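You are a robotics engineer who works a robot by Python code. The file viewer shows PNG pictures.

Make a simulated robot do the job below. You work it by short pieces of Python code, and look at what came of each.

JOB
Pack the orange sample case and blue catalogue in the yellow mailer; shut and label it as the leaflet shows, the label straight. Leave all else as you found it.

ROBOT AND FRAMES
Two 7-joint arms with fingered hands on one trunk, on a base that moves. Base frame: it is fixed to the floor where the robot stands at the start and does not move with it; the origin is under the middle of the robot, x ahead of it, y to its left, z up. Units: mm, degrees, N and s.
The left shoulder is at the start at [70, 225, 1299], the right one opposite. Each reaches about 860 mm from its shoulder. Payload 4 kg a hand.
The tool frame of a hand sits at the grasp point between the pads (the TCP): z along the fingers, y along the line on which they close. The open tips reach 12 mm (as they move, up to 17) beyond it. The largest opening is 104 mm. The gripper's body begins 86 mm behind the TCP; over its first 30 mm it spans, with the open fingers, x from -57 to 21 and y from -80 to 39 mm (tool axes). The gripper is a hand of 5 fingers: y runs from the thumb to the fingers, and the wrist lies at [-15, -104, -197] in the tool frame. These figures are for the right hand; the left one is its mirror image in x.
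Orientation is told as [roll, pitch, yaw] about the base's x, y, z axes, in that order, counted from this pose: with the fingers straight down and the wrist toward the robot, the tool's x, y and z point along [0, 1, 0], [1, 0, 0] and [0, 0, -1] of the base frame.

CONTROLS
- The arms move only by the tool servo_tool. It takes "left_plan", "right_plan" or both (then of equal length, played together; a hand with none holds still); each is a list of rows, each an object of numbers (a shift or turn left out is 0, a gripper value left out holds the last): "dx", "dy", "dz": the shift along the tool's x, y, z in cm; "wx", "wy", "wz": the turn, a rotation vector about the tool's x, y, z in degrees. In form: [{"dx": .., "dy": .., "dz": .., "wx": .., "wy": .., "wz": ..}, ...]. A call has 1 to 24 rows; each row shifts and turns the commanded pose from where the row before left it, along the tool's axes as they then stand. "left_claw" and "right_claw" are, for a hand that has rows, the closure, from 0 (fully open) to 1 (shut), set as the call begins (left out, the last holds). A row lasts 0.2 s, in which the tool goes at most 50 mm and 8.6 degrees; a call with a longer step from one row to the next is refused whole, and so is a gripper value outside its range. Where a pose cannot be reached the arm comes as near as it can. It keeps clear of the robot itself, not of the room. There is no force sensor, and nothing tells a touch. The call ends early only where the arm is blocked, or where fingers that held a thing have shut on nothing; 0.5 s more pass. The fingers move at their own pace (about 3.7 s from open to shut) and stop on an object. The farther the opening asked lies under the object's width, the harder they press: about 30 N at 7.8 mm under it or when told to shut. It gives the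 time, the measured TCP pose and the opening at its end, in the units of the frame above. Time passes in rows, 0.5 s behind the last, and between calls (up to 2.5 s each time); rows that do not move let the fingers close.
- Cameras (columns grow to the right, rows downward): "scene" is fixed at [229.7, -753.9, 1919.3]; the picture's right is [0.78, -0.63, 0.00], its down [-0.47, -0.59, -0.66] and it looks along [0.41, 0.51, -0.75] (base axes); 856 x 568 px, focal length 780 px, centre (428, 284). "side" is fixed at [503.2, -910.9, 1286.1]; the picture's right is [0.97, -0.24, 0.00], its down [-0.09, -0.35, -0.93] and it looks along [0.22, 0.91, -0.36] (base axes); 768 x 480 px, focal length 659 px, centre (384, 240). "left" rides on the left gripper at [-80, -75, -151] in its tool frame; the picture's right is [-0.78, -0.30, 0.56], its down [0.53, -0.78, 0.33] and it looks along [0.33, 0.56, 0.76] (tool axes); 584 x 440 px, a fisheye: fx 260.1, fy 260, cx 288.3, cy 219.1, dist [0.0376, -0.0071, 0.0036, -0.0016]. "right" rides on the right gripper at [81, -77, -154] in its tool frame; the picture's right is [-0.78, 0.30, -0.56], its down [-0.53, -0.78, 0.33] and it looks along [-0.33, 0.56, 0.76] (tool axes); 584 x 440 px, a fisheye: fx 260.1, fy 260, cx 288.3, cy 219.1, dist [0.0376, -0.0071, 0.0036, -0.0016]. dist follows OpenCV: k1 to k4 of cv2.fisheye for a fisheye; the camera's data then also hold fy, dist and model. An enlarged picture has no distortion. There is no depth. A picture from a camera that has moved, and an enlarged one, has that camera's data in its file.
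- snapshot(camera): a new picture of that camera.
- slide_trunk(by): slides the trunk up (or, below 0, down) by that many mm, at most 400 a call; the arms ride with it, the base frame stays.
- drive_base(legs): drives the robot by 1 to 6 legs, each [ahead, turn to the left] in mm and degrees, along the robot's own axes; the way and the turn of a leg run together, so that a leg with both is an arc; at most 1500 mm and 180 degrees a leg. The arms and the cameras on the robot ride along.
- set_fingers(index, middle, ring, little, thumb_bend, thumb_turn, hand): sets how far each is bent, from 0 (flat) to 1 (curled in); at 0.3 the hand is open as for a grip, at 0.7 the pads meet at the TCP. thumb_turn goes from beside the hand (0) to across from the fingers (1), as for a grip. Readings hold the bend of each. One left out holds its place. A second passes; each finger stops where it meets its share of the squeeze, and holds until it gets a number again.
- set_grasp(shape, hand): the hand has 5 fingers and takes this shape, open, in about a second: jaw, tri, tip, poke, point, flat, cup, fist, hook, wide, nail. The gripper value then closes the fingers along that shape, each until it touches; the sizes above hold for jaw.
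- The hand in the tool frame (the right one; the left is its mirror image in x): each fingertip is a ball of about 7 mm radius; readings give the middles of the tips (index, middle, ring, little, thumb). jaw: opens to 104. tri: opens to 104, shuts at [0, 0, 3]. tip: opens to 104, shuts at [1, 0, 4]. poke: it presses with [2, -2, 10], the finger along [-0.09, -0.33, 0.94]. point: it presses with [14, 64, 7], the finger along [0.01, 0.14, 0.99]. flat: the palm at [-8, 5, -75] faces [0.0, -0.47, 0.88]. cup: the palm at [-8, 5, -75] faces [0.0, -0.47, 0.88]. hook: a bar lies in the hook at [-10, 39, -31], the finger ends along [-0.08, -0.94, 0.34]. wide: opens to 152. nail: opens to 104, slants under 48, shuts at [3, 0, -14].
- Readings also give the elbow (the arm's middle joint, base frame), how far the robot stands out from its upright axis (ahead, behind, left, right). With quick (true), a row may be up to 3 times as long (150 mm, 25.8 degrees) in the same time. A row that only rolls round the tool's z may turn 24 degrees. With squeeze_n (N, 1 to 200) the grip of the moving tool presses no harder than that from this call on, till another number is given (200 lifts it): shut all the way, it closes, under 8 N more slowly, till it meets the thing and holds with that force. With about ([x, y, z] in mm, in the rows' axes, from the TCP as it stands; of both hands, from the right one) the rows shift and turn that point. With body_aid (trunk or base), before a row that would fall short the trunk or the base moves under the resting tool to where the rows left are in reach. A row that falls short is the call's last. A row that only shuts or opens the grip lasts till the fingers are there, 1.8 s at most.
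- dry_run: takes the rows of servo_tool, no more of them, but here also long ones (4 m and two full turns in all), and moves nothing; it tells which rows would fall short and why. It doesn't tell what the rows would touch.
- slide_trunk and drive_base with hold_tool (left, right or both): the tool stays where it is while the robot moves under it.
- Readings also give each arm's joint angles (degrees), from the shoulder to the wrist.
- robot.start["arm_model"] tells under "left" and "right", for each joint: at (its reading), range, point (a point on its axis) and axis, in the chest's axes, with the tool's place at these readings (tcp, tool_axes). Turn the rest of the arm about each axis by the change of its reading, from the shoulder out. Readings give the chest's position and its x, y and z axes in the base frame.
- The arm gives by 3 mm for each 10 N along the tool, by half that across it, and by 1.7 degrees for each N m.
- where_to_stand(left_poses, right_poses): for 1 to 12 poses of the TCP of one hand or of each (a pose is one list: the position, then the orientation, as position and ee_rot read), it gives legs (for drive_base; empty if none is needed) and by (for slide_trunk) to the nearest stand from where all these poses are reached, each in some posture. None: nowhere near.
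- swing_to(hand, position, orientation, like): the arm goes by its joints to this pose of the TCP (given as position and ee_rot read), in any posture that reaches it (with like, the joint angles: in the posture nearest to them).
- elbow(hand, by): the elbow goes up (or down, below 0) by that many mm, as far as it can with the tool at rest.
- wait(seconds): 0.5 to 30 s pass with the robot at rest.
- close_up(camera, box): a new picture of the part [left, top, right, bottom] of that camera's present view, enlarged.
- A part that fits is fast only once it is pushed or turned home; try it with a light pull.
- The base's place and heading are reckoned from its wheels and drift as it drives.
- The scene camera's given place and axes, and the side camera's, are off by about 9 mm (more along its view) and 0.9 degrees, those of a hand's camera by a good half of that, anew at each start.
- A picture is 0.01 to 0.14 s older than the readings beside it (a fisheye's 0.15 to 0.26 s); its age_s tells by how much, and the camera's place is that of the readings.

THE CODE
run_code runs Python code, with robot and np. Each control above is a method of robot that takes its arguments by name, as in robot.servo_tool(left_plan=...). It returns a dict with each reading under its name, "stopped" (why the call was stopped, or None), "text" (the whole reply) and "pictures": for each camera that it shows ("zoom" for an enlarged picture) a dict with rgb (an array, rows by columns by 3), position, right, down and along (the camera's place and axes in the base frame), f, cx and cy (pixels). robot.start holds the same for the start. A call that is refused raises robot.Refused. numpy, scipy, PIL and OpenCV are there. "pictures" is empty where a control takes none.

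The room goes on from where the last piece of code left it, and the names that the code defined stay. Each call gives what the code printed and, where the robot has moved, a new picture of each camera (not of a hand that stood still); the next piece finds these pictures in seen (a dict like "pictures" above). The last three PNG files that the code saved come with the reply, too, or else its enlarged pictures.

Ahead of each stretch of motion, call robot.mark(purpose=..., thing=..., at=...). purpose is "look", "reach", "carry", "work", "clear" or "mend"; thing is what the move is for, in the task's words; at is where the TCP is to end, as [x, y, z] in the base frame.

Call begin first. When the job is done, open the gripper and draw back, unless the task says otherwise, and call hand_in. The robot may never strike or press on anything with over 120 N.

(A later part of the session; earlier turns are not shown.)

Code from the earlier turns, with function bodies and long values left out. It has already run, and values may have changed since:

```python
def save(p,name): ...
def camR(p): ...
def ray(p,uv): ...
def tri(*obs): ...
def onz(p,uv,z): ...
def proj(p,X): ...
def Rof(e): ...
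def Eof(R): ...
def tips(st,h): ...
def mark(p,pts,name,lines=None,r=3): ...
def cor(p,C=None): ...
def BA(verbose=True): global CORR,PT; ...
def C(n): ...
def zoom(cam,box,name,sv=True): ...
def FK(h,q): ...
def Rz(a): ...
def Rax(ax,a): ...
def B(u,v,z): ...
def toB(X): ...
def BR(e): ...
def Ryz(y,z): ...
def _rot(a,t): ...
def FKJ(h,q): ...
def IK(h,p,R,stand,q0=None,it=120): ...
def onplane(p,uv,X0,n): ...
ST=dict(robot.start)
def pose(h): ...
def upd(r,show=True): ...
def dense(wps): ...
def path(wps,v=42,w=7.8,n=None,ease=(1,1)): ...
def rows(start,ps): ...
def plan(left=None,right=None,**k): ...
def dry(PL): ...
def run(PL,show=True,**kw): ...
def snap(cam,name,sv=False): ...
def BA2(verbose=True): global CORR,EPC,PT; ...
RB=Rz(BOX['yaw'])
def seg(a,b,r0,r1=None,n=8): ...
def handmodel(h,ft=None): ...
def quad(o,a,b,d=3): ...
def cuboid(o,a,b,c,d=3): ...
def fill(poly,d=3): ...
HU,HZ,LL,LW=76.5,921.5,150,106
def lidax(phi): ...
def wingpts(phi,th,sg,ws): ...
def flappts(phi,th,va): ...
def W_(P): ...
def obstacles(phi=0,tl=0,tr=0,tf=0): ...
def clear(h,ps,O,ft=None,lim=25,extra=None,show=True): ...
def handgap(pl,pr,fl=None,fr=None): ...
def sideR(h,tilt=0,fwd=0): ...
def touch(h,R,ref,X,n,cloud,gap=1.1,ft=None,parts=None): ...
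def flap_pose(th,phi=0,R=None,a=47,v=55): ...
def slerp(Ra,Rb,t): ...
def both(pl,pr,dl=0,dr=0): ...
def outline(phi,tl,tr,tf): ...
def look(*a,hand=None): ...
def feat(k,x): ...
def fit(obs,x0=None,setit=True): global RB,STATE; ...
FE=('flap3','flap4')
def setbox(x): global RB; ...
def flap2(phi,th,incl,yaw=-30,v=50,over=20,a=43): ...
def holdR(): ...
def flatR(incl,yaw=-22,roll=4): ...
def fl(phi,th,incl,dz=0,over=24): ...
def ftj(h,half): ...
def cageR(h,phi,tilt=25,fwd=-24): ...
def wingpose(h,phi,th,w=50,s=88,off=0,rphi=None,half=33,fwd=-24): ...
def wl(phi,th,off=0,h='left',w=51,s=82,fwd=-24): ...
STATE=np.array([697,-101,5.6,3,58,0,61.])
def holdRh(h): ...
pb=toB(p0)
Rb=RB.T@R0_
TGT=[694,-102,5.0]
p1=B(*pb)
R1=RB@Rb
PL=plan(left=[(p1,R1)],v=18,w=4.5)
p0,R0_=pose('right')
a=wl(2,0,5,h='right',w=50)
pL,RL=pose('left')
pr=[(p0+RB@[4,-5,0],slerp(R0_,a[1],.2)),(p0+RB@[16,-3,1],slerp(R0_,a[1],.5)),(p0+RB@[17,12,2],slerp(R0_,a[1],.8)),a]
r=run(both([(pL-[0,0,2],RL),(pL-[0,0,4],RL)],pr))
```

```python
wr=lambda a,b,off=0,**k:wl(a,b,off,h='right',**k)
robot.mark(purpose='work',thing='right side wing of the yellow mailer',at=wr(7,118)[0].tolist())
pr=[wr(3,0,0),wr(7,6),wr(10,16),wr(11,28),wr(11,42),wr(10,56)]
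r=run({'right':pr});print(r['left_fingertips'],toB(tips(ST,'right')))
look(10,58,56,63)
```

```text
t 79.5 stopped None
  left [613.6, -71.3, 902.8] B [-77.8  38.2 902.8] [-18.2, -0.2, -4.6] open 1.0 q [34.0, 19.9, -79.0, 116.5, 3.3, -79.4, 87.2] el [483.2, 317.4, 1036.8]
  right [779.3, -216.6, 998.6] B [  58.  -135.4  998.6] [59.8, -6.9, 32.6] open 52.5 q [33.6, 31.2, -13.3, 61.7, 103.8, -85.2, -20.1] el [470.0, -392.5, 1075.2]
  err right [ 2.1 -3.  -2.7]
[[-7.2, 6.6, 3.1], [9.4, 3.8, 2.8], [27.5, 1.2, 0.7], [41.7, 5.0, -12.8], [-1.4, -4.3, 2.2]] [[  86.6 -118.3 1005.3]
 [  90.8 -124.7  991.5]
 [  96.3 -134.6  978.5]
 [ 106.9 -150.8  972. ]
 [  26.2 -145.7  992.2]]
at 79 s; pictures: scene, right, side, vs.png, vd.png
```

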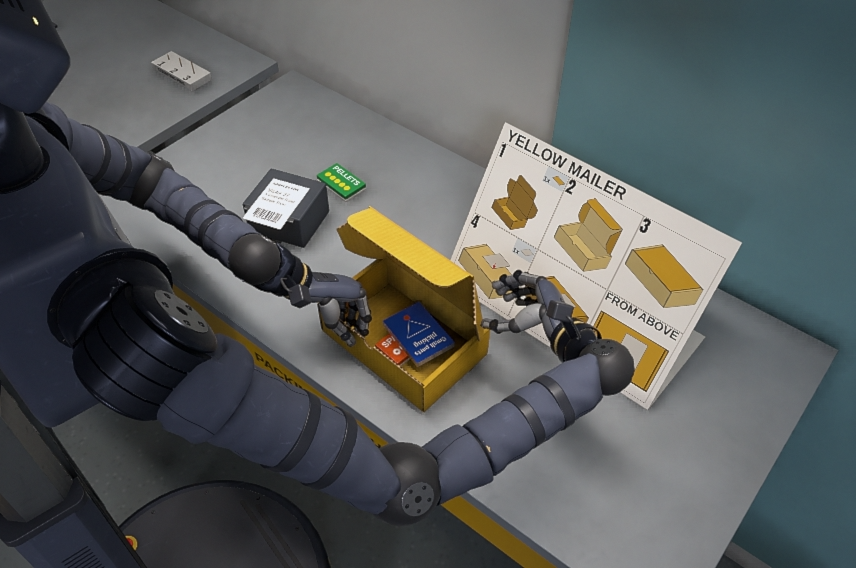

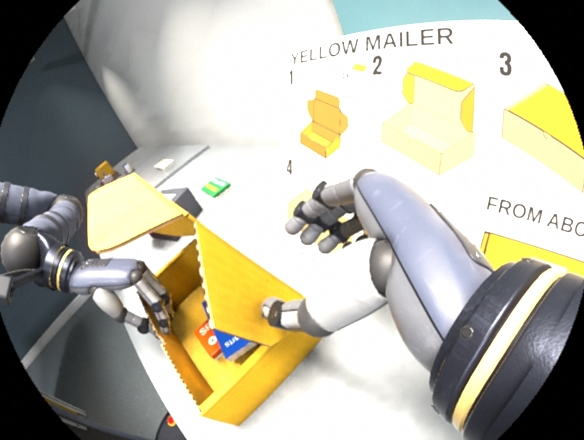

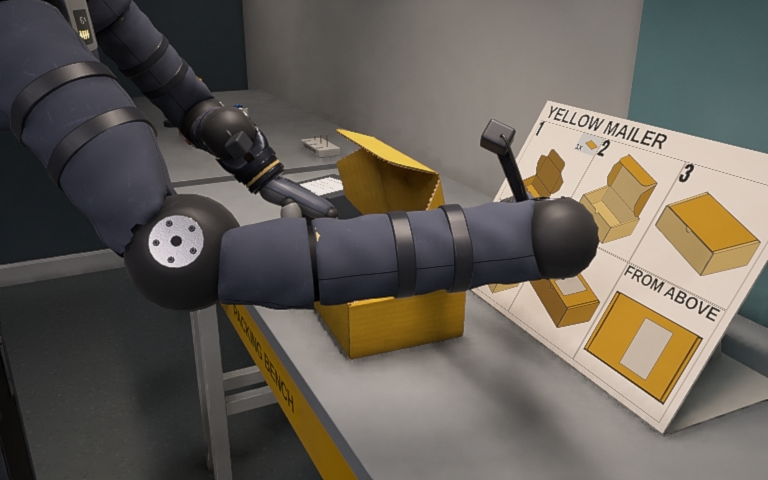

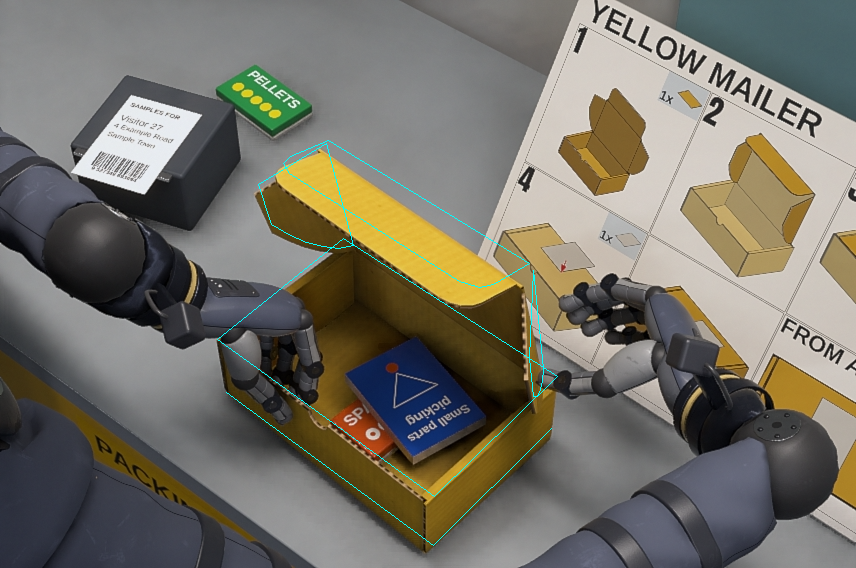

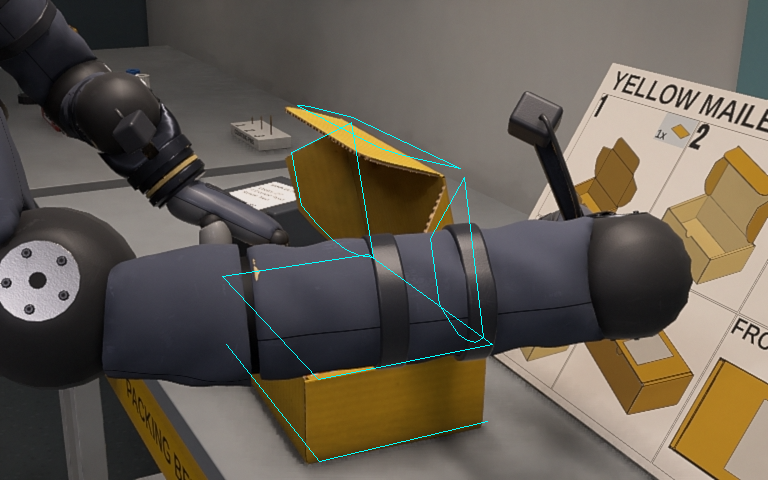

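```python
snap('right','w0')
fit([('FRt','vs',426,502),('FRb','vs',426,553),('BRt','vs',555,391),('FRb','vd',306,462),('FLt','vs',222,335),('BRb','vd',483,429),('lidTR','vd',445,175),('lidTR','vs',523,284),('lidTL','vs',321,151),('wingR','w0',203,280),('wingL','vs',256,192),('wingL','vd',286,160),(FE,'vs',400,271),(FE,'vd',340,147)],x0=[*STATE[:3],15,58,45,63])
def onwing(h):
    sg=1 if h=='left' else -1;phi=STATE[3];th=STATE[4 if sg>0 else 5];o=wingpts(phi,th,sg,[0,0])[0];ew=wingpts(phi,th,sg,[1,0])[0]-o;es=wingpts(phi,th,sg,[0,1])[0]-o
    d=toB(tips(ST,h))[4]-o;return np.array([d@ew,d@es,d@np.cross(ew,es)*sg])
def onlid(h):
    s,n=lidax(STATE[3]);d=toB(tips(ST,h))-[HU,0,HZ];return np.c_[d@s,d[:,1],-d@n]
print(onwing('right'),onlid('right'));look(*STATE[3:])
```

```text
state [694.1 -98.3   8.1  14.   57.1  28.9  62.4] res [ 0.6  1.   3.3  1.2  3.8  2.2  1.   0.9  2.2 26.9  0.9  2.4  0.4  0.3]
[41.2 78.3 -2.3] [[  76.7 -110.8   38.6]
 [  62.3 -117.    39.6]
 [  48.2 -126.6   42.2]
 [  39.2 -142.4   51.7]
 [  78.3 -140.9  -21.9]]
at 79 s; pictures: vs.png, vd.png
```

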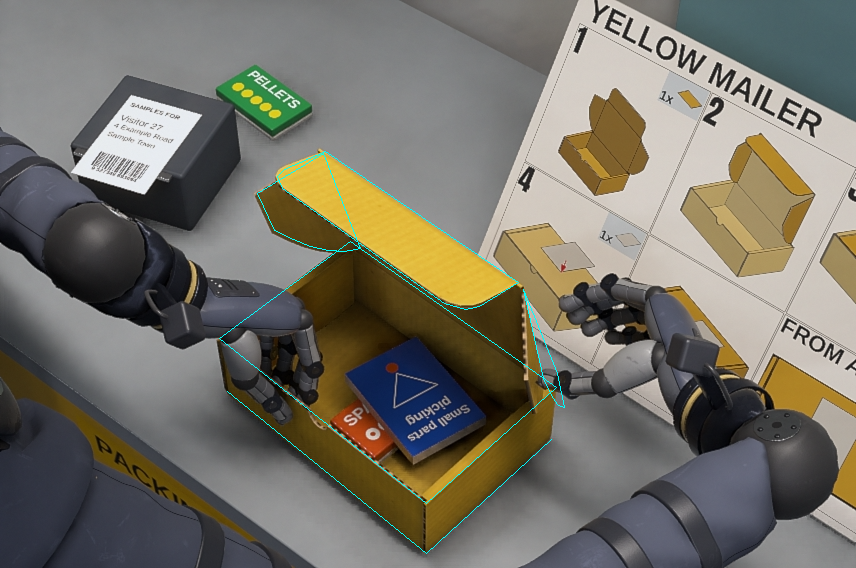

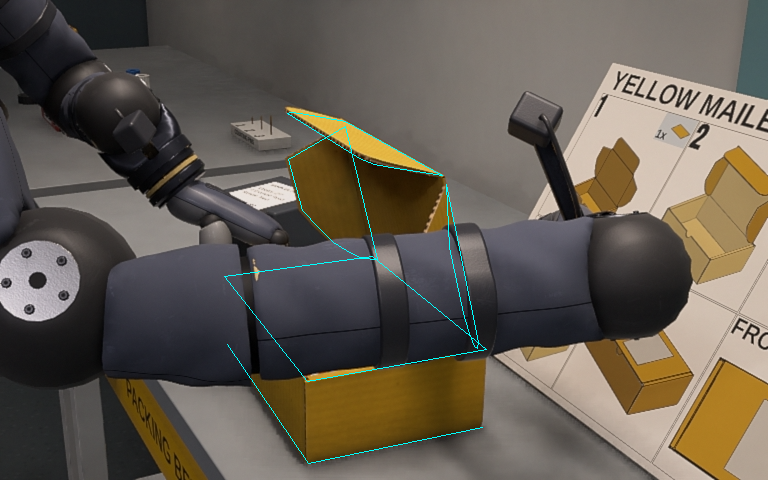

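```python
fit([('FRt','vs',426,502),('FRb','vs',426,553),('BRt','vs',555,391),('FRb','vd',306,462),('FLt','vs',222,335),('BRb','vd',483,429),('lidTR','vd',445,175),('lidTR','vs',523,284),('lidTL','vs',321,151),('wingR','vs',528,380),('wingL','vs',256,192),('wingL','vd',286,160),(FE,'vs',400,271),(FE,'vd',340,147)],x0=[*STATE[:3],15,58,45,63])
print(onwing('right'))
pr=[wr(13,57,w=43,s=80),wr(12,72,w=45,s=81),wr(11,88,w=46,s=82),wr(9,103,w=48,s=83),wr(8,114,w=49,s=84),wr(8,119,w=49,s=84)]
r=run({'right':pr});print(r['right_fingertips'],r['left_fingertips'])
look(8,58,119,63);snap('right','w0')
```

```text
state [694.3 -98.6   8.   14.2  56.6  48.5  61.7] res [0.8 0.8 3.1 1.3 3.4 1.9 1.4 1.5 1.8 0.  1.  2.5 0.5 0.4]
[39.  78.4 11.6]
t 81.2 stopped None
  left [614.0, -72.6, 901.7] B [-75.9  37.  901.7] [-18.1, -0.2, -4.4] open 1.1 q [34.0, 19.9, -78.9, 116.4, 3.2, -79.6, 87.3] el [482.3, 316.6, 1035.5]
  right [753.9, -169.7, 1002.4] B [  49.1  -78.7 1002.4] [60.5, -6.7, 29.8] open 53.1 q [25.4, 31.5, -13.6, 77.6, 102.9, -76.1, -10.9] el [435.2, -396.8, 1051.1]
  err right [-0.8  1.3 -1.3]
[[4.9, 33.4, 3.1], [-10.8, 33.3, 3.6], [-27.8, 33.1, 0.5], [-43.3, 36.1, -12.5], [0.6, -35.2, 3.8]] [[-9.1, 7.7, 2.5], [9.4, 3.8, 2.8], [27.5, 1.2, 0.7], [41.7, 5.0, -12.8], [-1.4, -4.3, 2.2]]
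at 81 s; pictures: scene, right, side, vs.png, vd.png
```

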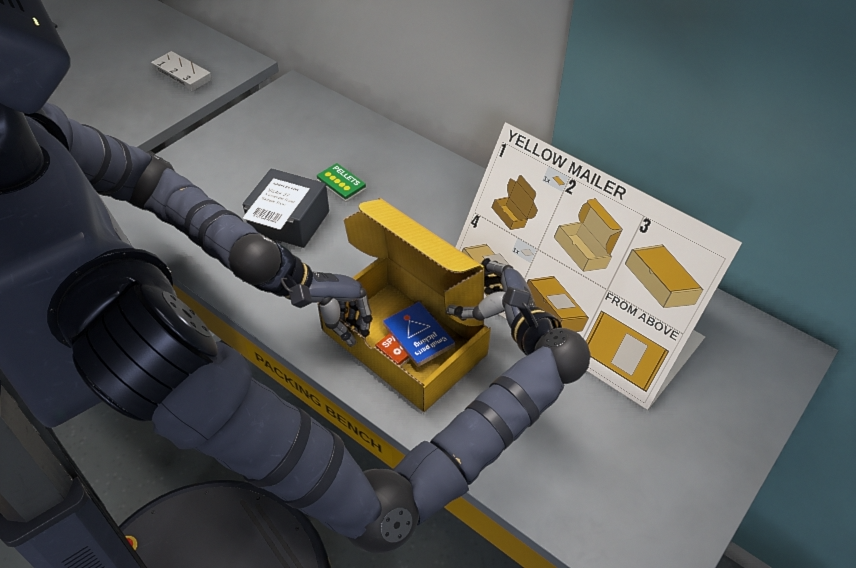

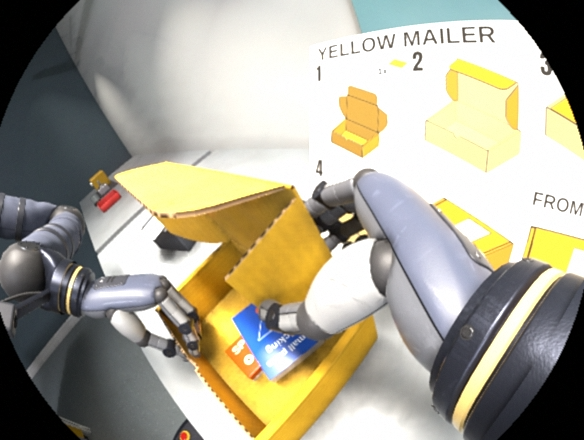

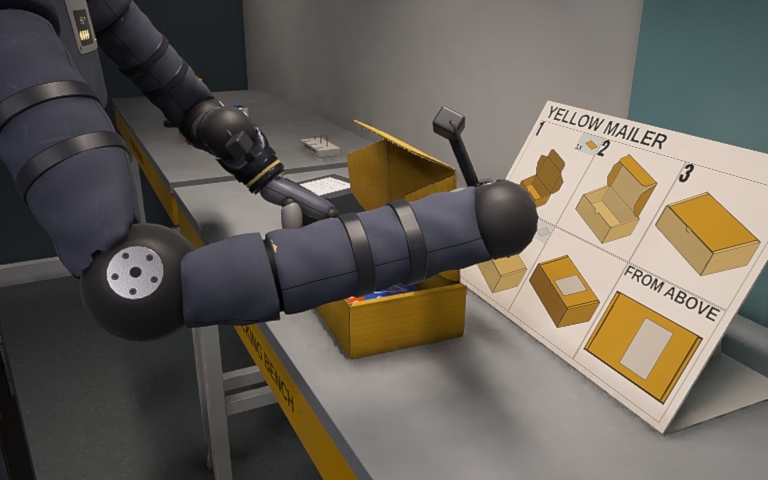

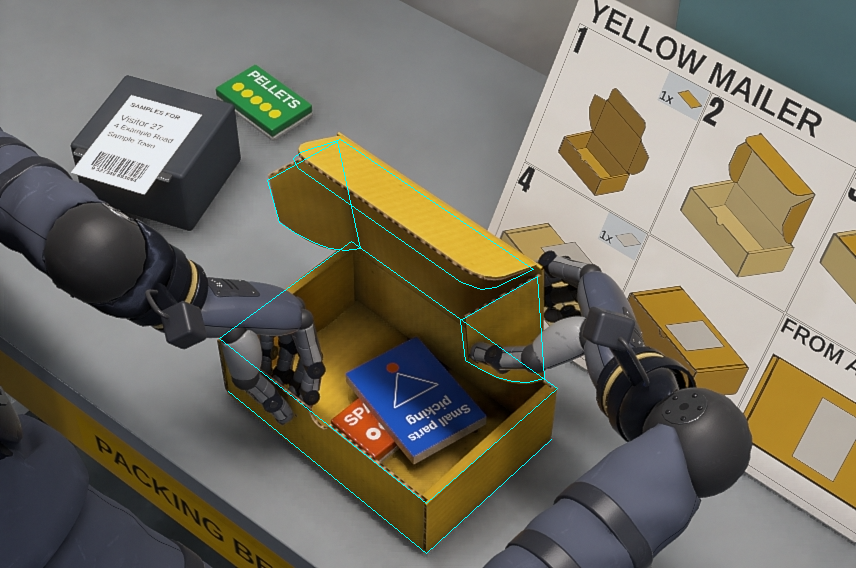

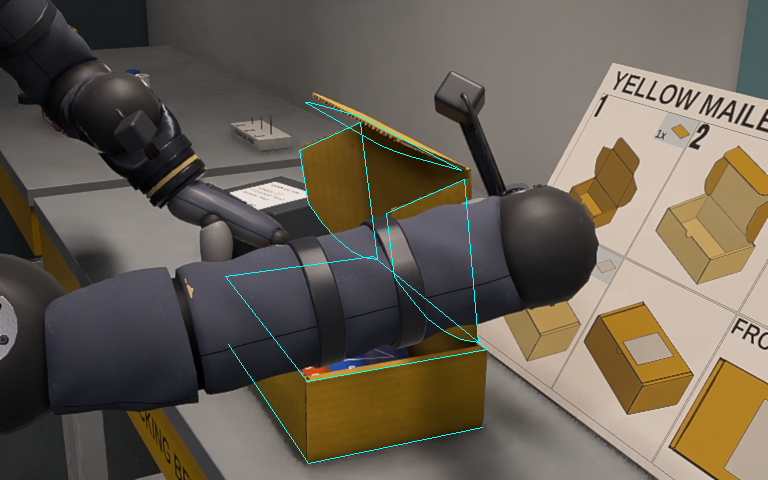

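```python
def cage(h,phi,th,off=0,w=46,s=102): return wingpose(h,phi,th,w=w,s=s,off=off,rphi=max(18,phi+8),half=30)
pr=[wr(7,108,w=49,s=84),wr(6,92,w=48,s=84),wr(6,75,w=47,s=86),wingpose('right',5,62,w=46,s=95,rphi=18),cage('right',5,59)]
r=run({'right':pr})
STATE[3:]=[5,57,59,63];O1=obstacles(*STATE[3:])
p0,R0_=pose('left');a=cage('left',5,57,5)
pl=[(p0,R0_)]*3+path([(p0,R0_),(p0+[0,0,48],R0_),(B(-45,140,1000),slerp(R0_,a[1],.4)),(B(25,180,1022),slerp(R0_,a[1],.85)),a],v=42)
clear('left',pl[6:],O1,ft=ftj('left',30));dry({'left':pl});look(*STATE[3:])
```

```text
t 83.3 stopped None
  left [612.6, -72.0, 901.9] B [-77.2  37.8 901.9] [-18.4, -0.4, -4.7] open 1.1 q [34.1, 19.8, -79.0, 116.4, 3.3, -79.1, 87.1] el [480.6, 320.0, 1041.0]
  right [771.6, -216.0, 1026.9] B [  60.1 -127.  1026.9] [60.2, -6.9, 29.9] open 51.9 q [30.7, 33.9, -12.1, 70.8, 105.0, -81.8, -13.0] el [453.6, -408.6, 1070.7]
  err right [-1.2  1.3  1.7]
left {'wingL': (2.7, 'index', 1), 'lid': (18.6, 'index', 6)}
13 rows; every row is in reach
left fingertips at the last pose, as now bent (base frame): [[750.0, 38.0, 1024.0], [749.0, 44.0, 1012.0], [750.0, 55.0, 1000.0], [758.0, 73.0, 993.0], [738.0, 43.0, 1021.0]]
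at 83 s; pictures: scene, right, side, vs.png, vd.png
```

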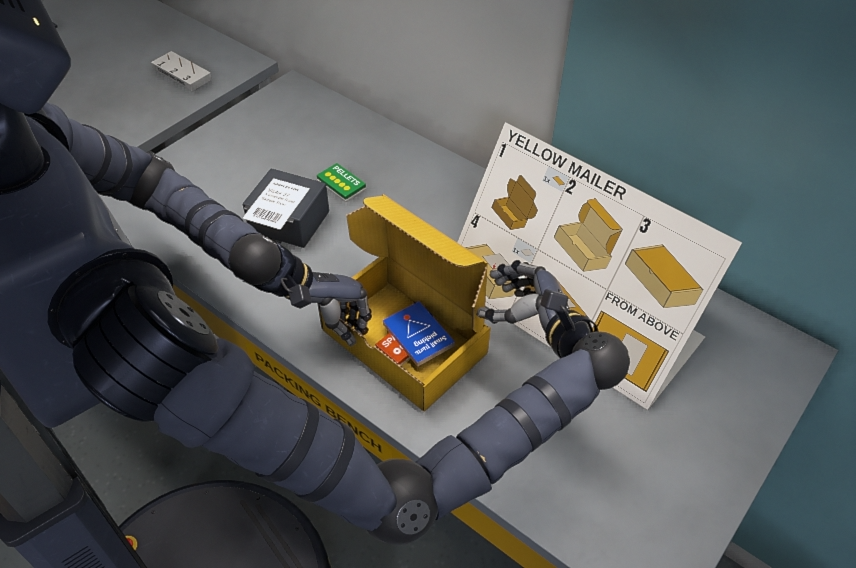

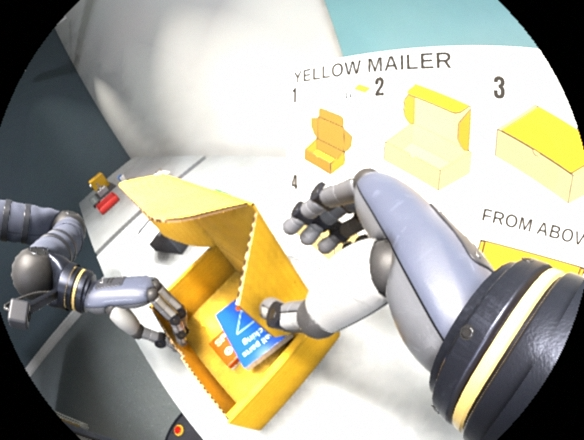

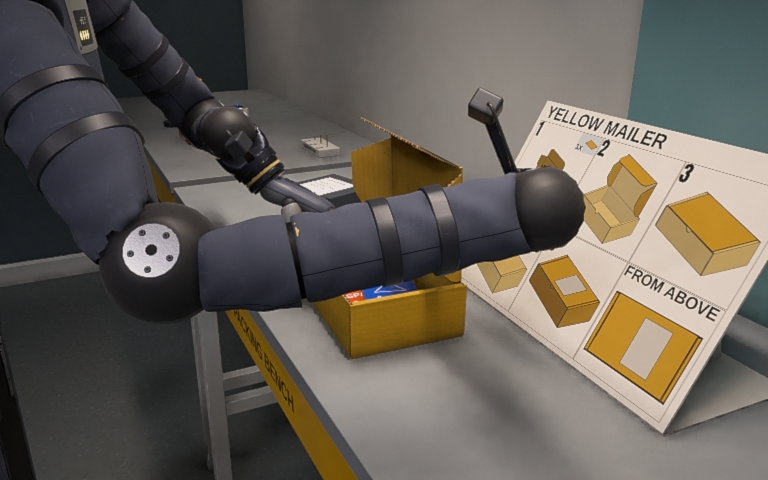

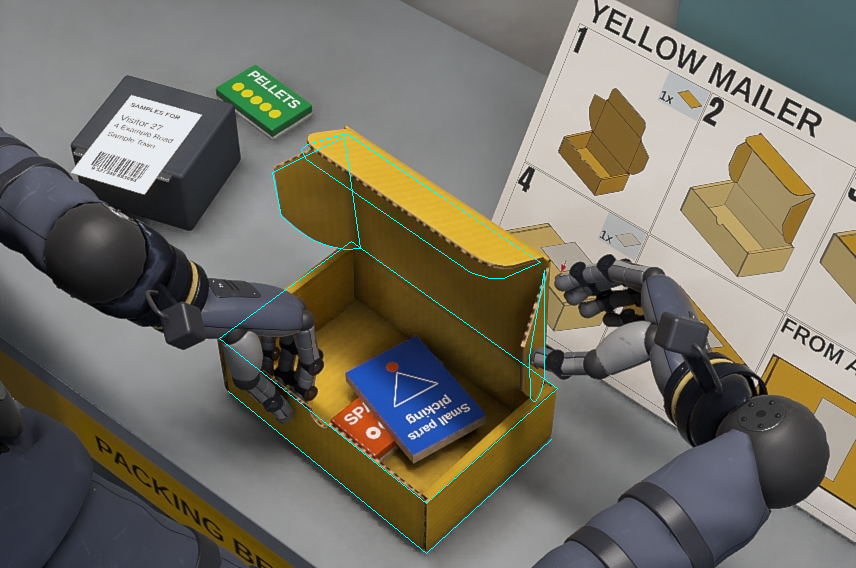

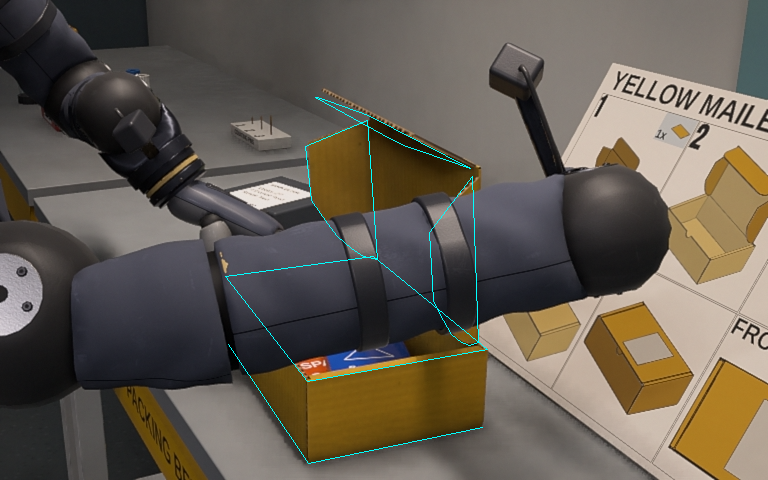

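```python
STATE[3:]=[3.5,57,65,63];O1=obstacles(*STATE[3:]);a=cage('left',4,57,4)
pl=[(p0,R0_)]*3+path([(p0,R0_),(p0+[0,0,48],R0_),(B(-58,150,1000),slerp(R0_,a[1],.4)),(B(5,190,1020),slerp(R0_,a[1],.8)),(B(58,168,1026),a[1]),a],v=42)
b=clear('left',pl[6:-2],O1,ft=ftj('left',30));assert all(v[0]>9 for v in b.values())
robot.mark(purpose='reach',thing='left side wing of the yellow mailer',at=a[0].tolist())
r=run(both(pl,[pose('right')]),left_claw=0.56,right_claw=0.56,squeeze_n=200);print(r['left_fingertips'],r['right_fingertips'])
look(*STATE[3:])
```

```text
left {'wingL': (15.5, 'ring', 0)}
t 88.0 stopped None
  left [745.6, 42.7, 1024.1] B [  70.5  132.8 1024.1] [-60.1, -6.4, -13.7] open 45.4 q [51.1, 51.3, -75.7, 103.2, 108.1, -12.3, 18.3] el [473.3, 468.8, 1163.1]
  right [772.8, -215.9, 1025.8] B [  61.3 -127.1 1025.8] [60.0, -6.7, 29.9] open 45.5 q [30.7, 33.9, -12.1, 70.6, 105.0, -81.8, -13.1] el [453.6, -408.6, 1070.7]
  err left [ 4.4  0.4 -2.1]
  err right [ 1.2  0.1 -1.1]
[[-6.1, 30.1, 4.4], [11.2, 29.7, 4.4], [27.3, 31.0, -0.7], [43.1, 32.8, -13.5], [0.3, -30.9, 3.4]] [[5.5, 30.2, 3.9], [-11.1, 30.5, 4.5], [-27.4, 31.2, 0.5], [-42.8, 33.0, -12.6], [-1.2, -31.1, 3.2]]
at 88 s; pictures: scene, right, left, side, vs.png, vd.png
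```

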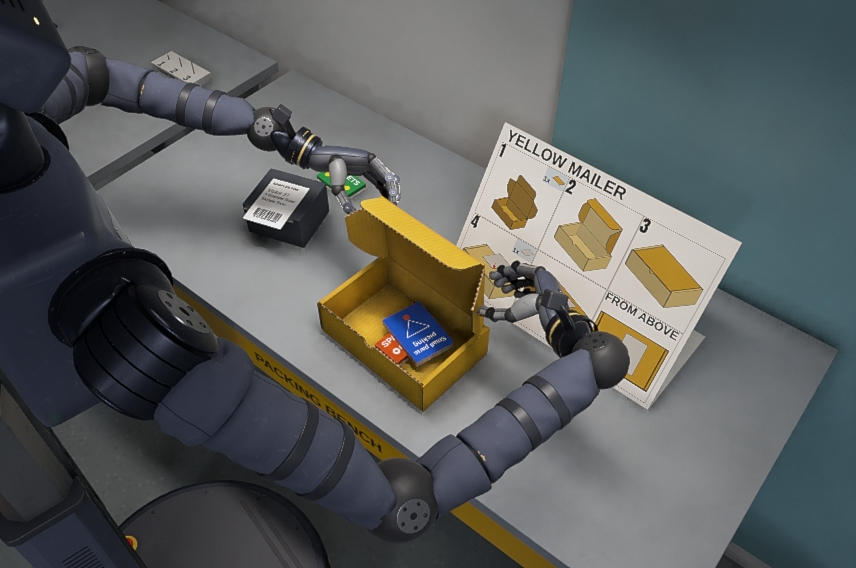

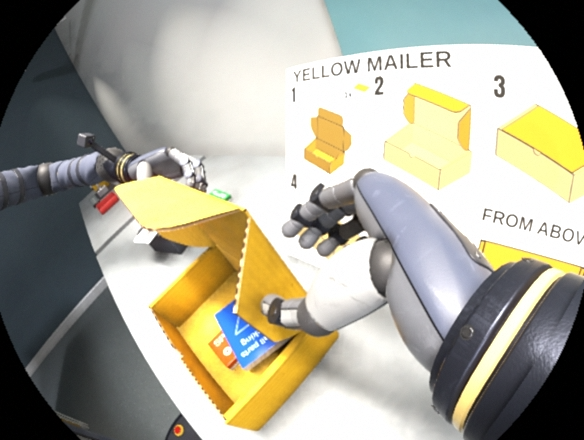

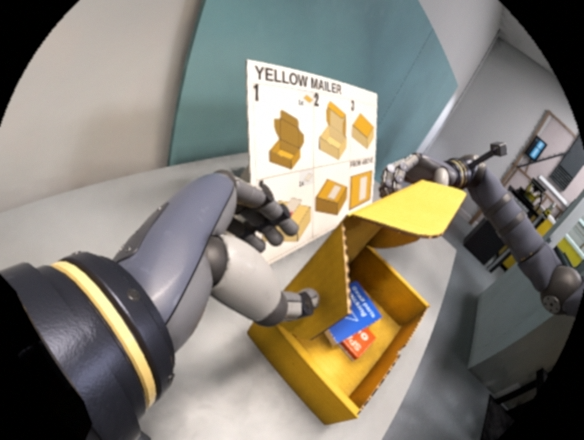

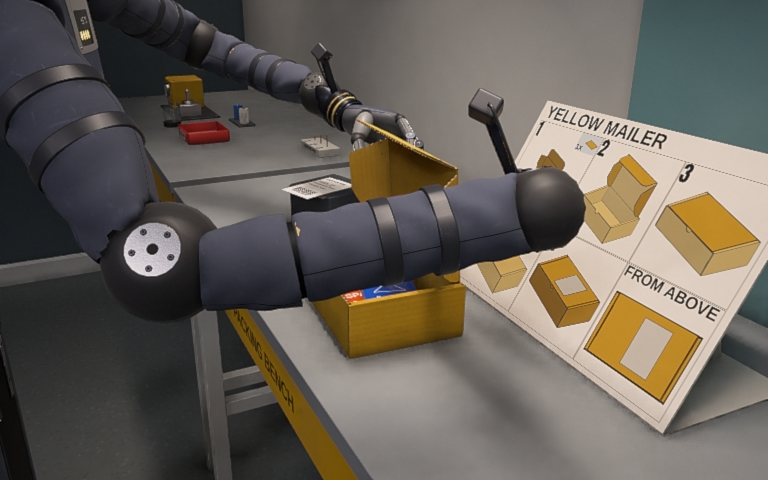

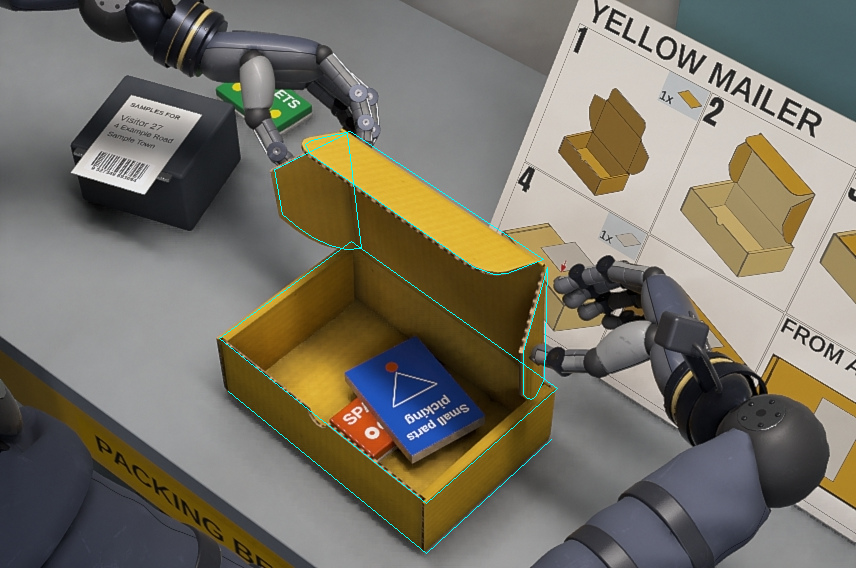

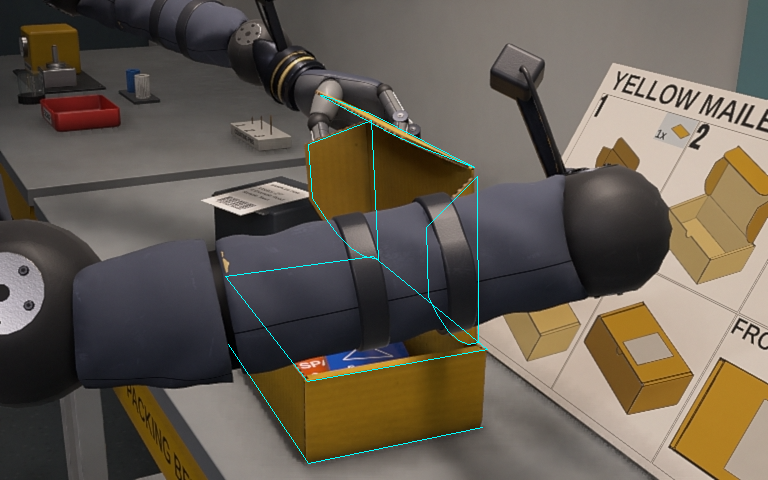

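```python
fit([('FRt','vs',423,502),('FRb','vs',424,552),('BRt','vs',554,389),('FRb','vd',305,462),('FLt','vs',217,338),('BLt','vs',349,242),('BRb','vd',481,429),('lidTR','vd',474,167),('lidTR','vs',544,263),('lidTL','vs',349,130),('wingR','vs',522,350),('wingL','vs',272,170),('wingL','vd',304,145),(FE,'vs',420,227)])
CMD={'left':(pose('left')[0]-[2.2,.2,-1],pose('left')[1]),'right':(pose('right')[0]-[.6,0,-.5],pose('right')[1])}
def run(PL,show=True,gain=0.25,**kw):
    RW={h:rows(CMD[h],PL[h]) for h in PL};n=len(list(RW.values())[0])
    for i in range(0,n,24):
        r=upd(robot.servo_tool(**{h+'_plan':RW[h][i:i+24] for h in RW},**kw),show)
        if r.get('stopped'): print(r['text']);break
    for h in PL:
        p,R=PL[h][-1];m=pose(h);print('  err',h,m[0]-p)
        CMD[h]=m if r.get('stopped') else (p+gain*(m[0]-p),slerp(R,m[1],gain))
    return r
def plan(left=None,right=None,**k):
    W={h:[CMD[h]]+list(w) for h,w in(('left',left),('right',right)) if w is not None}
    n=k.pop('n',None) or max(len(path(w,**k)) for w in W.values())
    return {h:path(w,n=n,**k) for h,w in W.items()}
SQ=[(5,62,44),(6,72,44),(7,84,45),(8,93,46),(9,96,46)]
PL={h:[cage(h,a,b,w=w) for a,b,w in SQ] for h in('left','right')}
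robot.mark(purpose='work',thing='side wings and lid of the yellow mailer',at=cage('left',58,93)[0].tolist())
run(PL);STATE[3:6]=[9,96,96];print(onlid('left'),onlid('right'))
look(*STATE[3:])
```

```text
state [692.8 -98.    7.9   3.6  58.3  64.3  59.8] res [1.3 0.9 0.9 0.5 0.1 1.  2.  0.6 0.8 4.3 1.2 0.7 2.3 0. ]
t 90.4 stopped None
  left [722.8, 10.0, 1018.7] B [  44.6  102.8 1018.7] [-60.4, -6.8, -13.8] open 46.5 q [51.2, 49.1, -79.4, 107.2, 73.0, -8.3, 52.4] el [483.8, 460.6, 1157.3]
  right [750.3, -192.7, 1020.9] B [  43.8 -101.8 1020.9] [60.3, -7.3, 29.5] open 45.5 q [24.5, 34.0, -11.1, 79.3, 104.6, -77.8, -10.3] el [428.5, -409.2, 1057.6]
  err left [ 1.3  1.9 -1.4]
  err right [ 0.9 -0.5  0.8]
[[103.7  85.5   9.3]
 [ 88.2  92.9  11.4]
 [ 76.  103.4  16.6]
 [ 67.4 120.   24.9]
 [100.1 111.4 -46.1]] [[ 105.9  -85.2    9.3]
 [  90.8  -91.6   11.8]
 [  77.9 -101.5   16.2]
 [  69.9 -118.2   24.5]
 [ 102.6 -110.4  -46.5]]
at 90 s; pictures: scene, right, left, side, vs.png, vd.png
```

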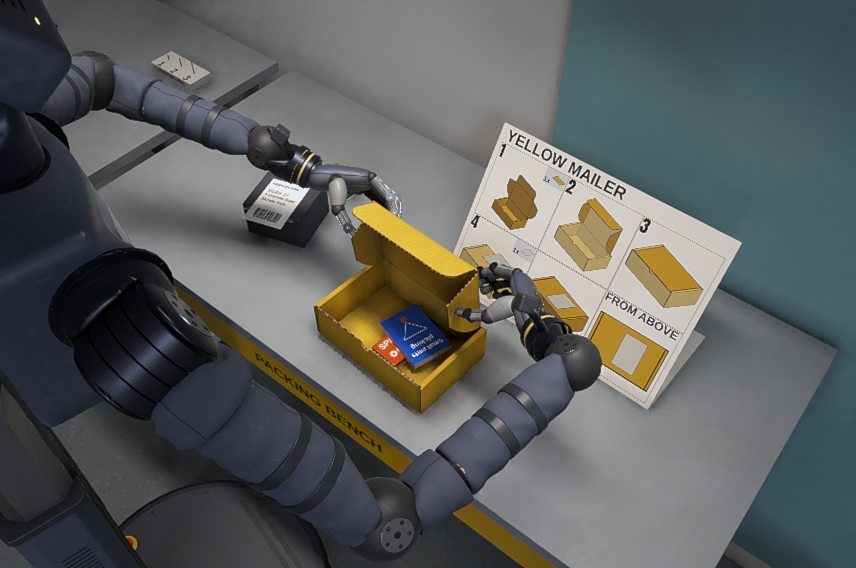

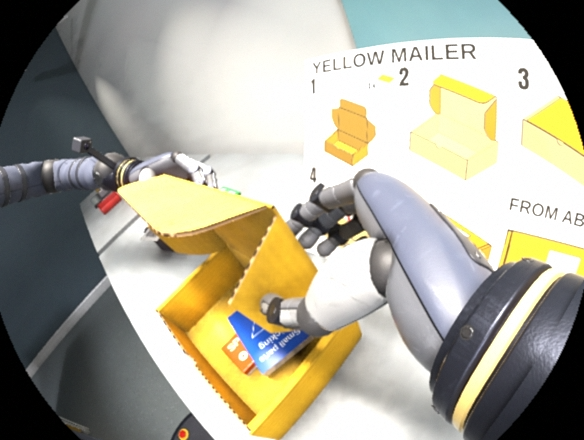

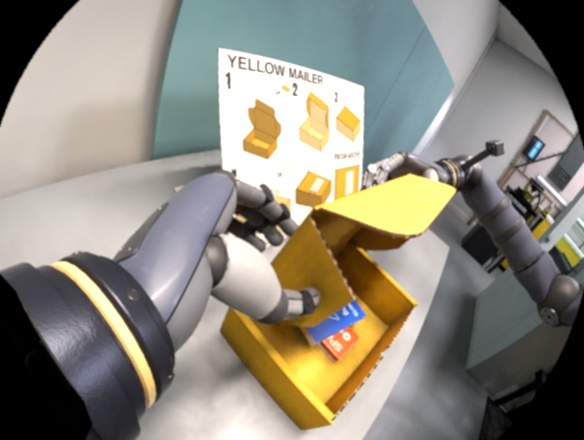

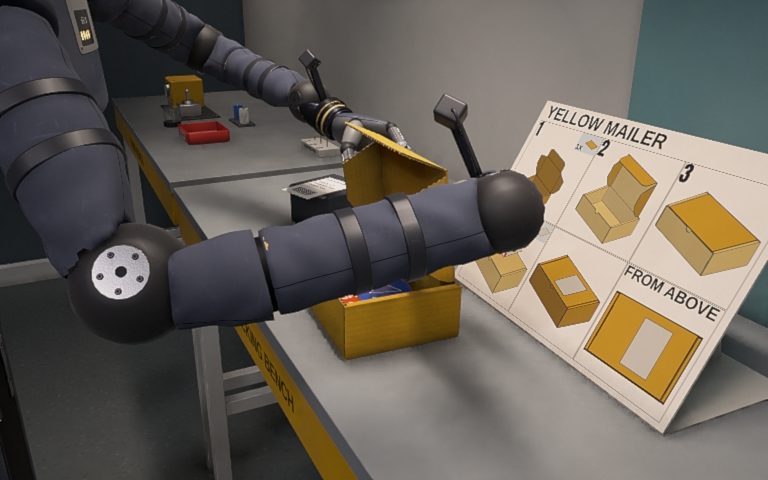

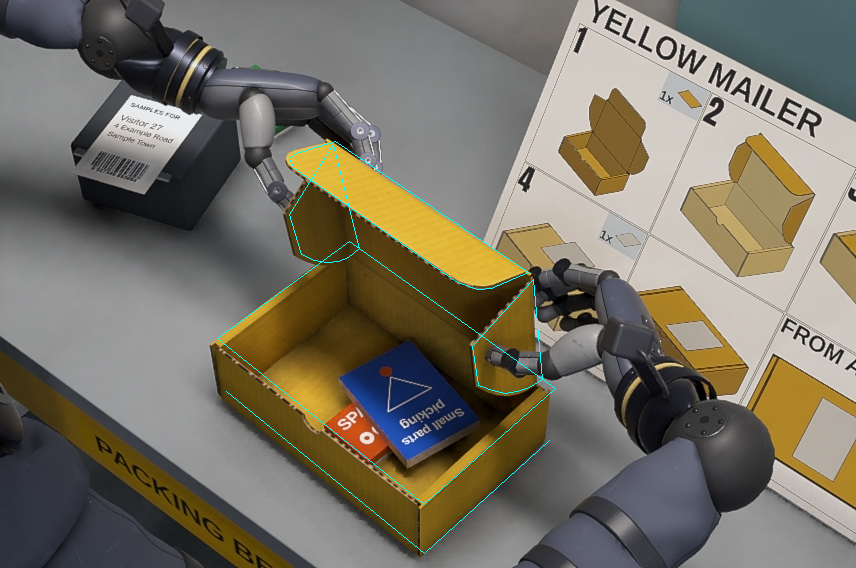

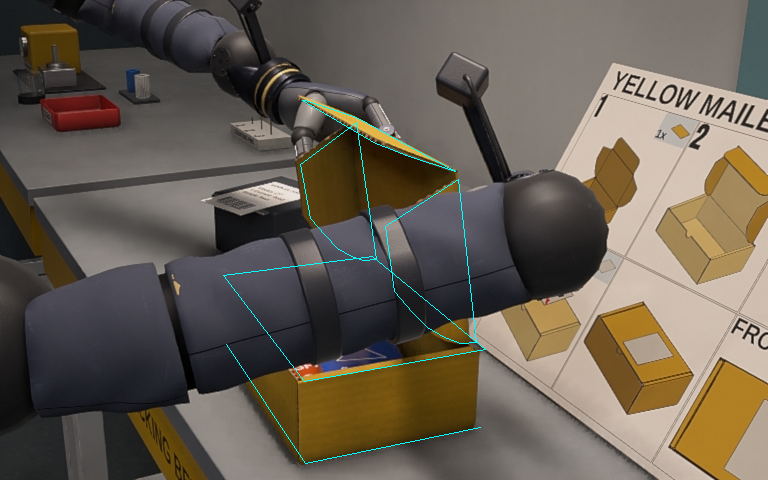

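```python
fit([('FRt','vs',421,504),('FRb','vs',422,555),('BRt','vs',550,392),('FRb','vd',301,463),('FLt','vs',212,344),('BRb','vd',476,430),('lidTR','vd',458,171),('lidTR','vs',533,273),('lidTL','vs',331,141),('wingR','vs',470,345),('wingL','vs',284,211),('wingL','vd',295,163),(FE,'vs',420,247)])
print(onlid('left'),onlid('right'))
SQ=[(11,98,101),(16,99,100),(22,99,99),(29,98,98),(36,97,98)]
PL={h:[cage(h,a,b,w=47,s=s) for a,b,s in SQ] for h in('left','right')}
run(PL);STATE[3:6]=[36,97,97];print(onlid('left'),onlid('right'))
look(*STATE[3:])
```

```text
state [688.1 -99.2   8.5   7.6  92.8  97.5  55.1] res [2.6 1.4 1.7 1.1 1.2 2.  0.3 0.8 1.9 0.6 1.2 2.  0. ]
[[103.2  85.4  12.3]
 [ 87.7  92.8  14.8]
 [ 75.6 103.2  20.4]
 [ 67.3 119.7  29. ]
 [ 98.1 111.9 -42.8]] [[ 105.6  -85.3   10.6]
 [  90.5  -91.7   13.4]
 [  77.8 -101.7   18. ]
 [  70.  -118.5   26.4]
 [ 100.9 -110.   -45.4]]
t 91.8 stopped None
  left [677.4, 1.2, 988.6] B [  4.2 100.9 988.6] [-49.1, -31.0, -16.9] open 45.7 q [19.5, 44.3, -55.4, 113.3, 31.6, -4.8, 49.9] el [392.5, 441.7, 1067.7]
  right [707.7, -197.9, 991.8] B [   4.8 -100.5  991.8] [49.4, -30.8, 33.4] open 46.3 q [9.2, 30.3, 0.2, 86.7, 110.0, -74.7, -39.8] el [364.1, -394.9, 1022.7]
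  err left [ 0.4  0.8 -1.3]
  err right [ 1.1 -0.1  1.9]
[[ 99.3  83.8   7.9]
 [ 83.7  91.1   8.5]
 [ 71.4 101.7  13.6]
 [ 62.9 118.3  21.7]
 [ 96.2 109.6 -48.9]] [[ 100.9  -84.     9.4]
 [  85.8  -90.5   11.5]
 [  72.9 -100.5   15.6]
 [  64.8 -117.2   23.6]
 [  99.  -109.   -47.8]]
at 92 s; pictures: scene, right, left, side, vs.png, vd.png
```

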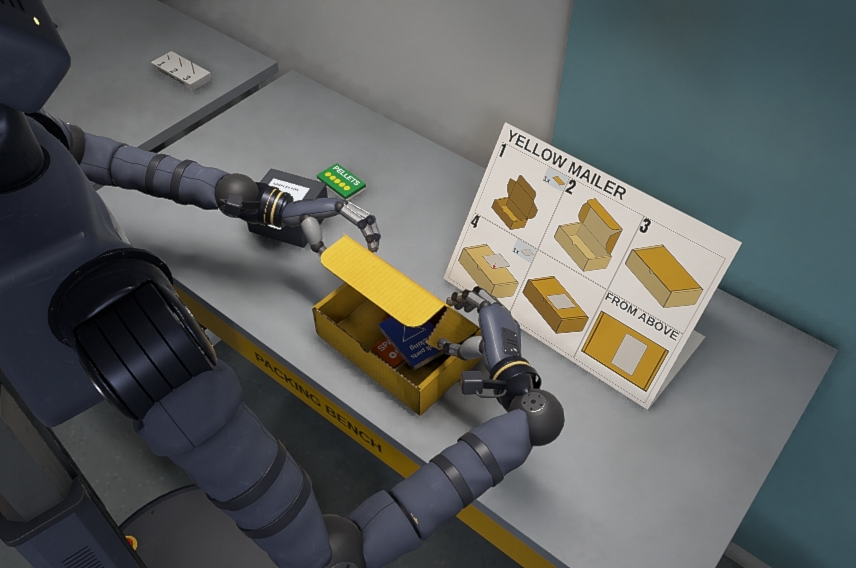

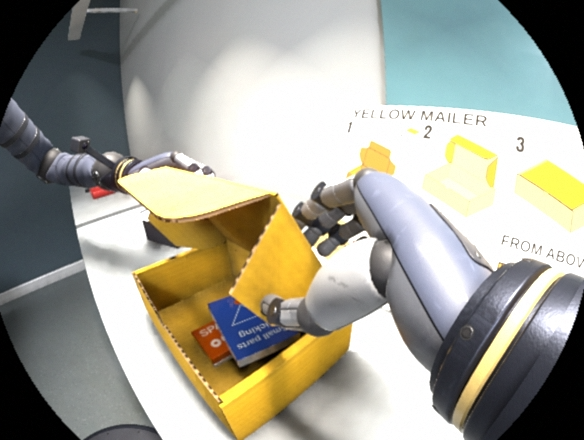

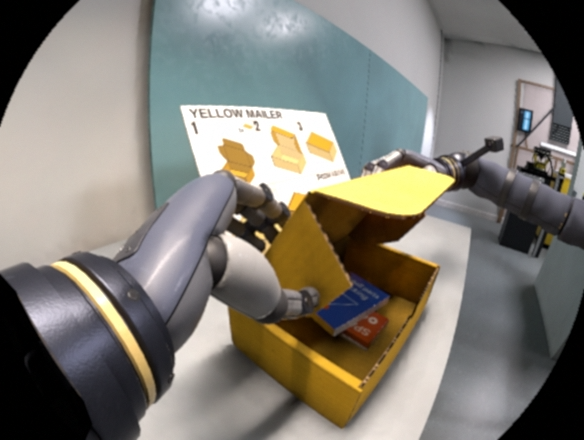

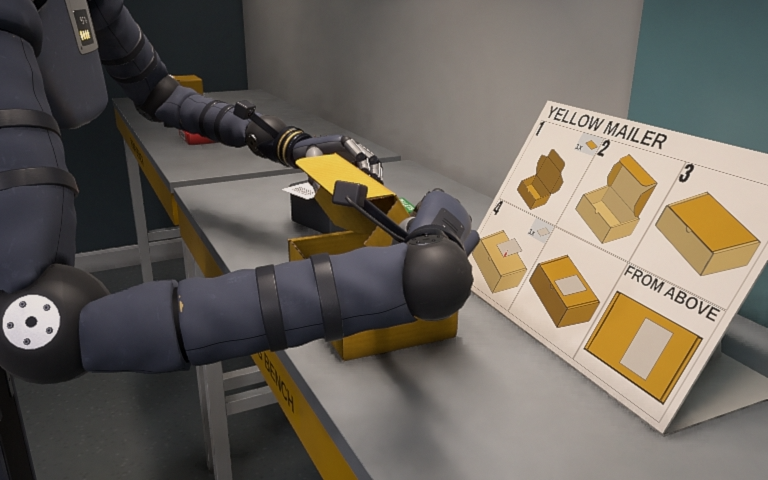

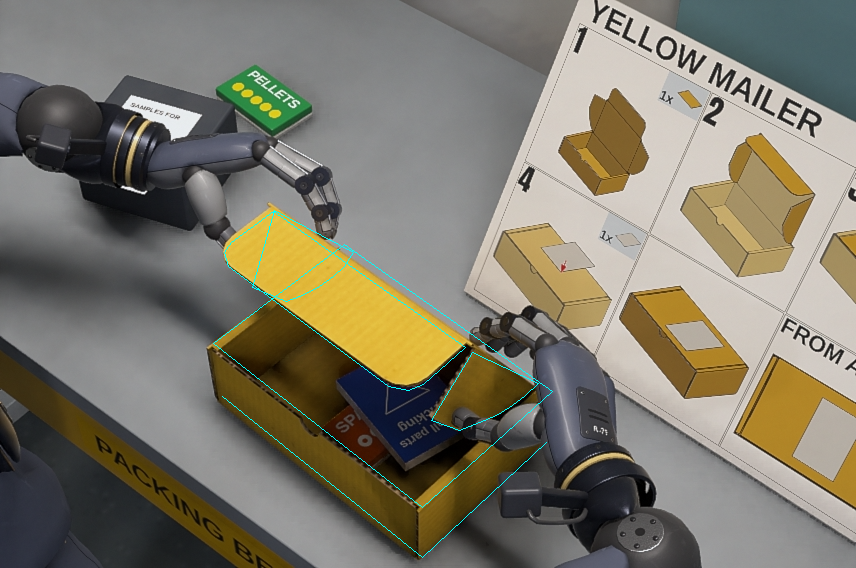

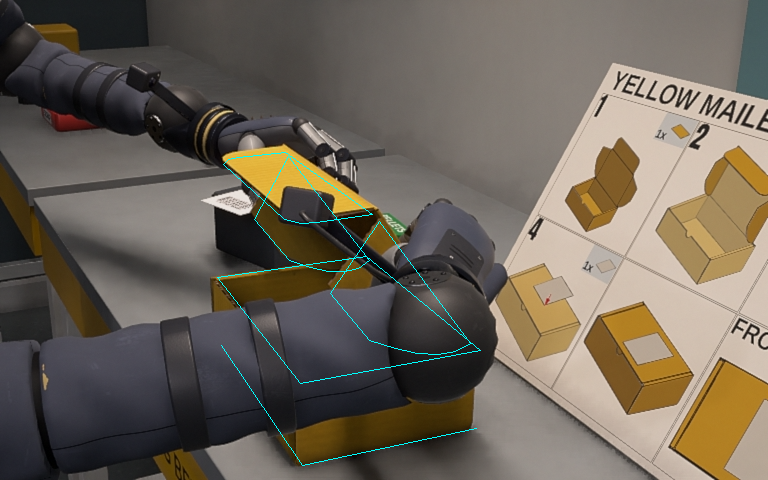

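```python
fit([('FRt','vs',419,507),('FRb','vs',420,557),('FLt','vs',207,348),('FLb','vs',217,399),('FLt','vd',211,278),('FRb','vd',297,465),('BRb','vd',472,429),('lidTR','vs',470,343),('lidTL','vs',270,204),('lidTL','vd',283,145),('wingR','vs',431,420),(FE,'vs',320,333)])
print(onlid('left'),onlid('right'))
def cage(h,phi,th,off=0,w=46,s=102): return wingpose(h,phi,th,w=w,s=s,off=off,rphi=min(max(18,phi+8),58),half=30)
SQ=[(41,97,99),(47,96,99),(52,95,100),(56,94,101)]
PL={h:[cage(h,a,b,w=46.5,s=s) for a,b,s in SQ] for h in('left','right')}
for h in PL: clear(h,PL[h][-1:],obstacles(56,94,94,58))
run(PL);STATE[3:6]=[56,94,94];print(onlid('left'),onlid('right'))
look(*STATE[3:]);zoom('left',[200,160,460,430],'w1')
```

```text
state [683.6 -98.6   9.2  33.3  97.   94.1  62.2] res [1.9 1.8 1.1 0.6 0.6 0.5 1.7 0.7 1.6 0.8 1.9 0. ]
[[ 96.6  82.2   7.8]
 [ 80.9  89.3   9.2]
 [ 68.9  99.8  15. ]
 [ 60.6 116.2  23.7]
 [ 90.6 108.5 -48.5]] [[  99.5  -85.6    7.4]
 [  84.5  -92.2   10.2]
 [  71.9 -102.4   14.7]
 [  64.3 -119.3   22.9]
 [  95.1 -110.1  -50. ]]
left {'walls': (7.8, 'thumb', 0), 'lid': (0.9, 'middle', 0), 'wingL': (1.3, 'thumb', 0)}
right {'walls': (7.1, 'thumb', 0), 'lid': (1.0, 'index', 0), 'wingR': (1.4, 'thumb', 0)}
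t 93.1 stopped None
  left [653.2, -2.5, 960.7] B [-14.6  99.7 960.7] [-41.3, -43.1, -20.9] open 45.7 q [7.3, 40.5, -50.0, 111.3, 20.0, 4.8, 39.7] el [346.4, 426.9, 1043.8]
  right [684.8, -202.9, 961.7] B [ -15.6 -103.1  961.7] [41.0, -43.1, 39.5] open 45.6 q [3.7, 26.0, 5.2, 84.5, 113.7, -78.5, -60.2] el [337.8, -372.0, 1004.6]
  err left [ 0.8 -2.9 -0.7]
  err right [-0.5 -0.5  0.3]
[[ 97.1  83.5   7.3]
 [ 81.4  89.9   7.5]
 [ 68.6 100.5  11.1]
 [ 59.2 117.1  18.3]
 [ 99.8 109.  -48. ]] [[  98.   -86.5    7.9]
 [  82.7  -92.9    8.5]
 [  69.4 -102.9   11.2]
 [  60.5 -119.6   18.5]
 [ 101.4 -111.7  -48.1]]
at 93 s; pictures: scene, right, left, side, vs.png, vd.png, w1.png
```

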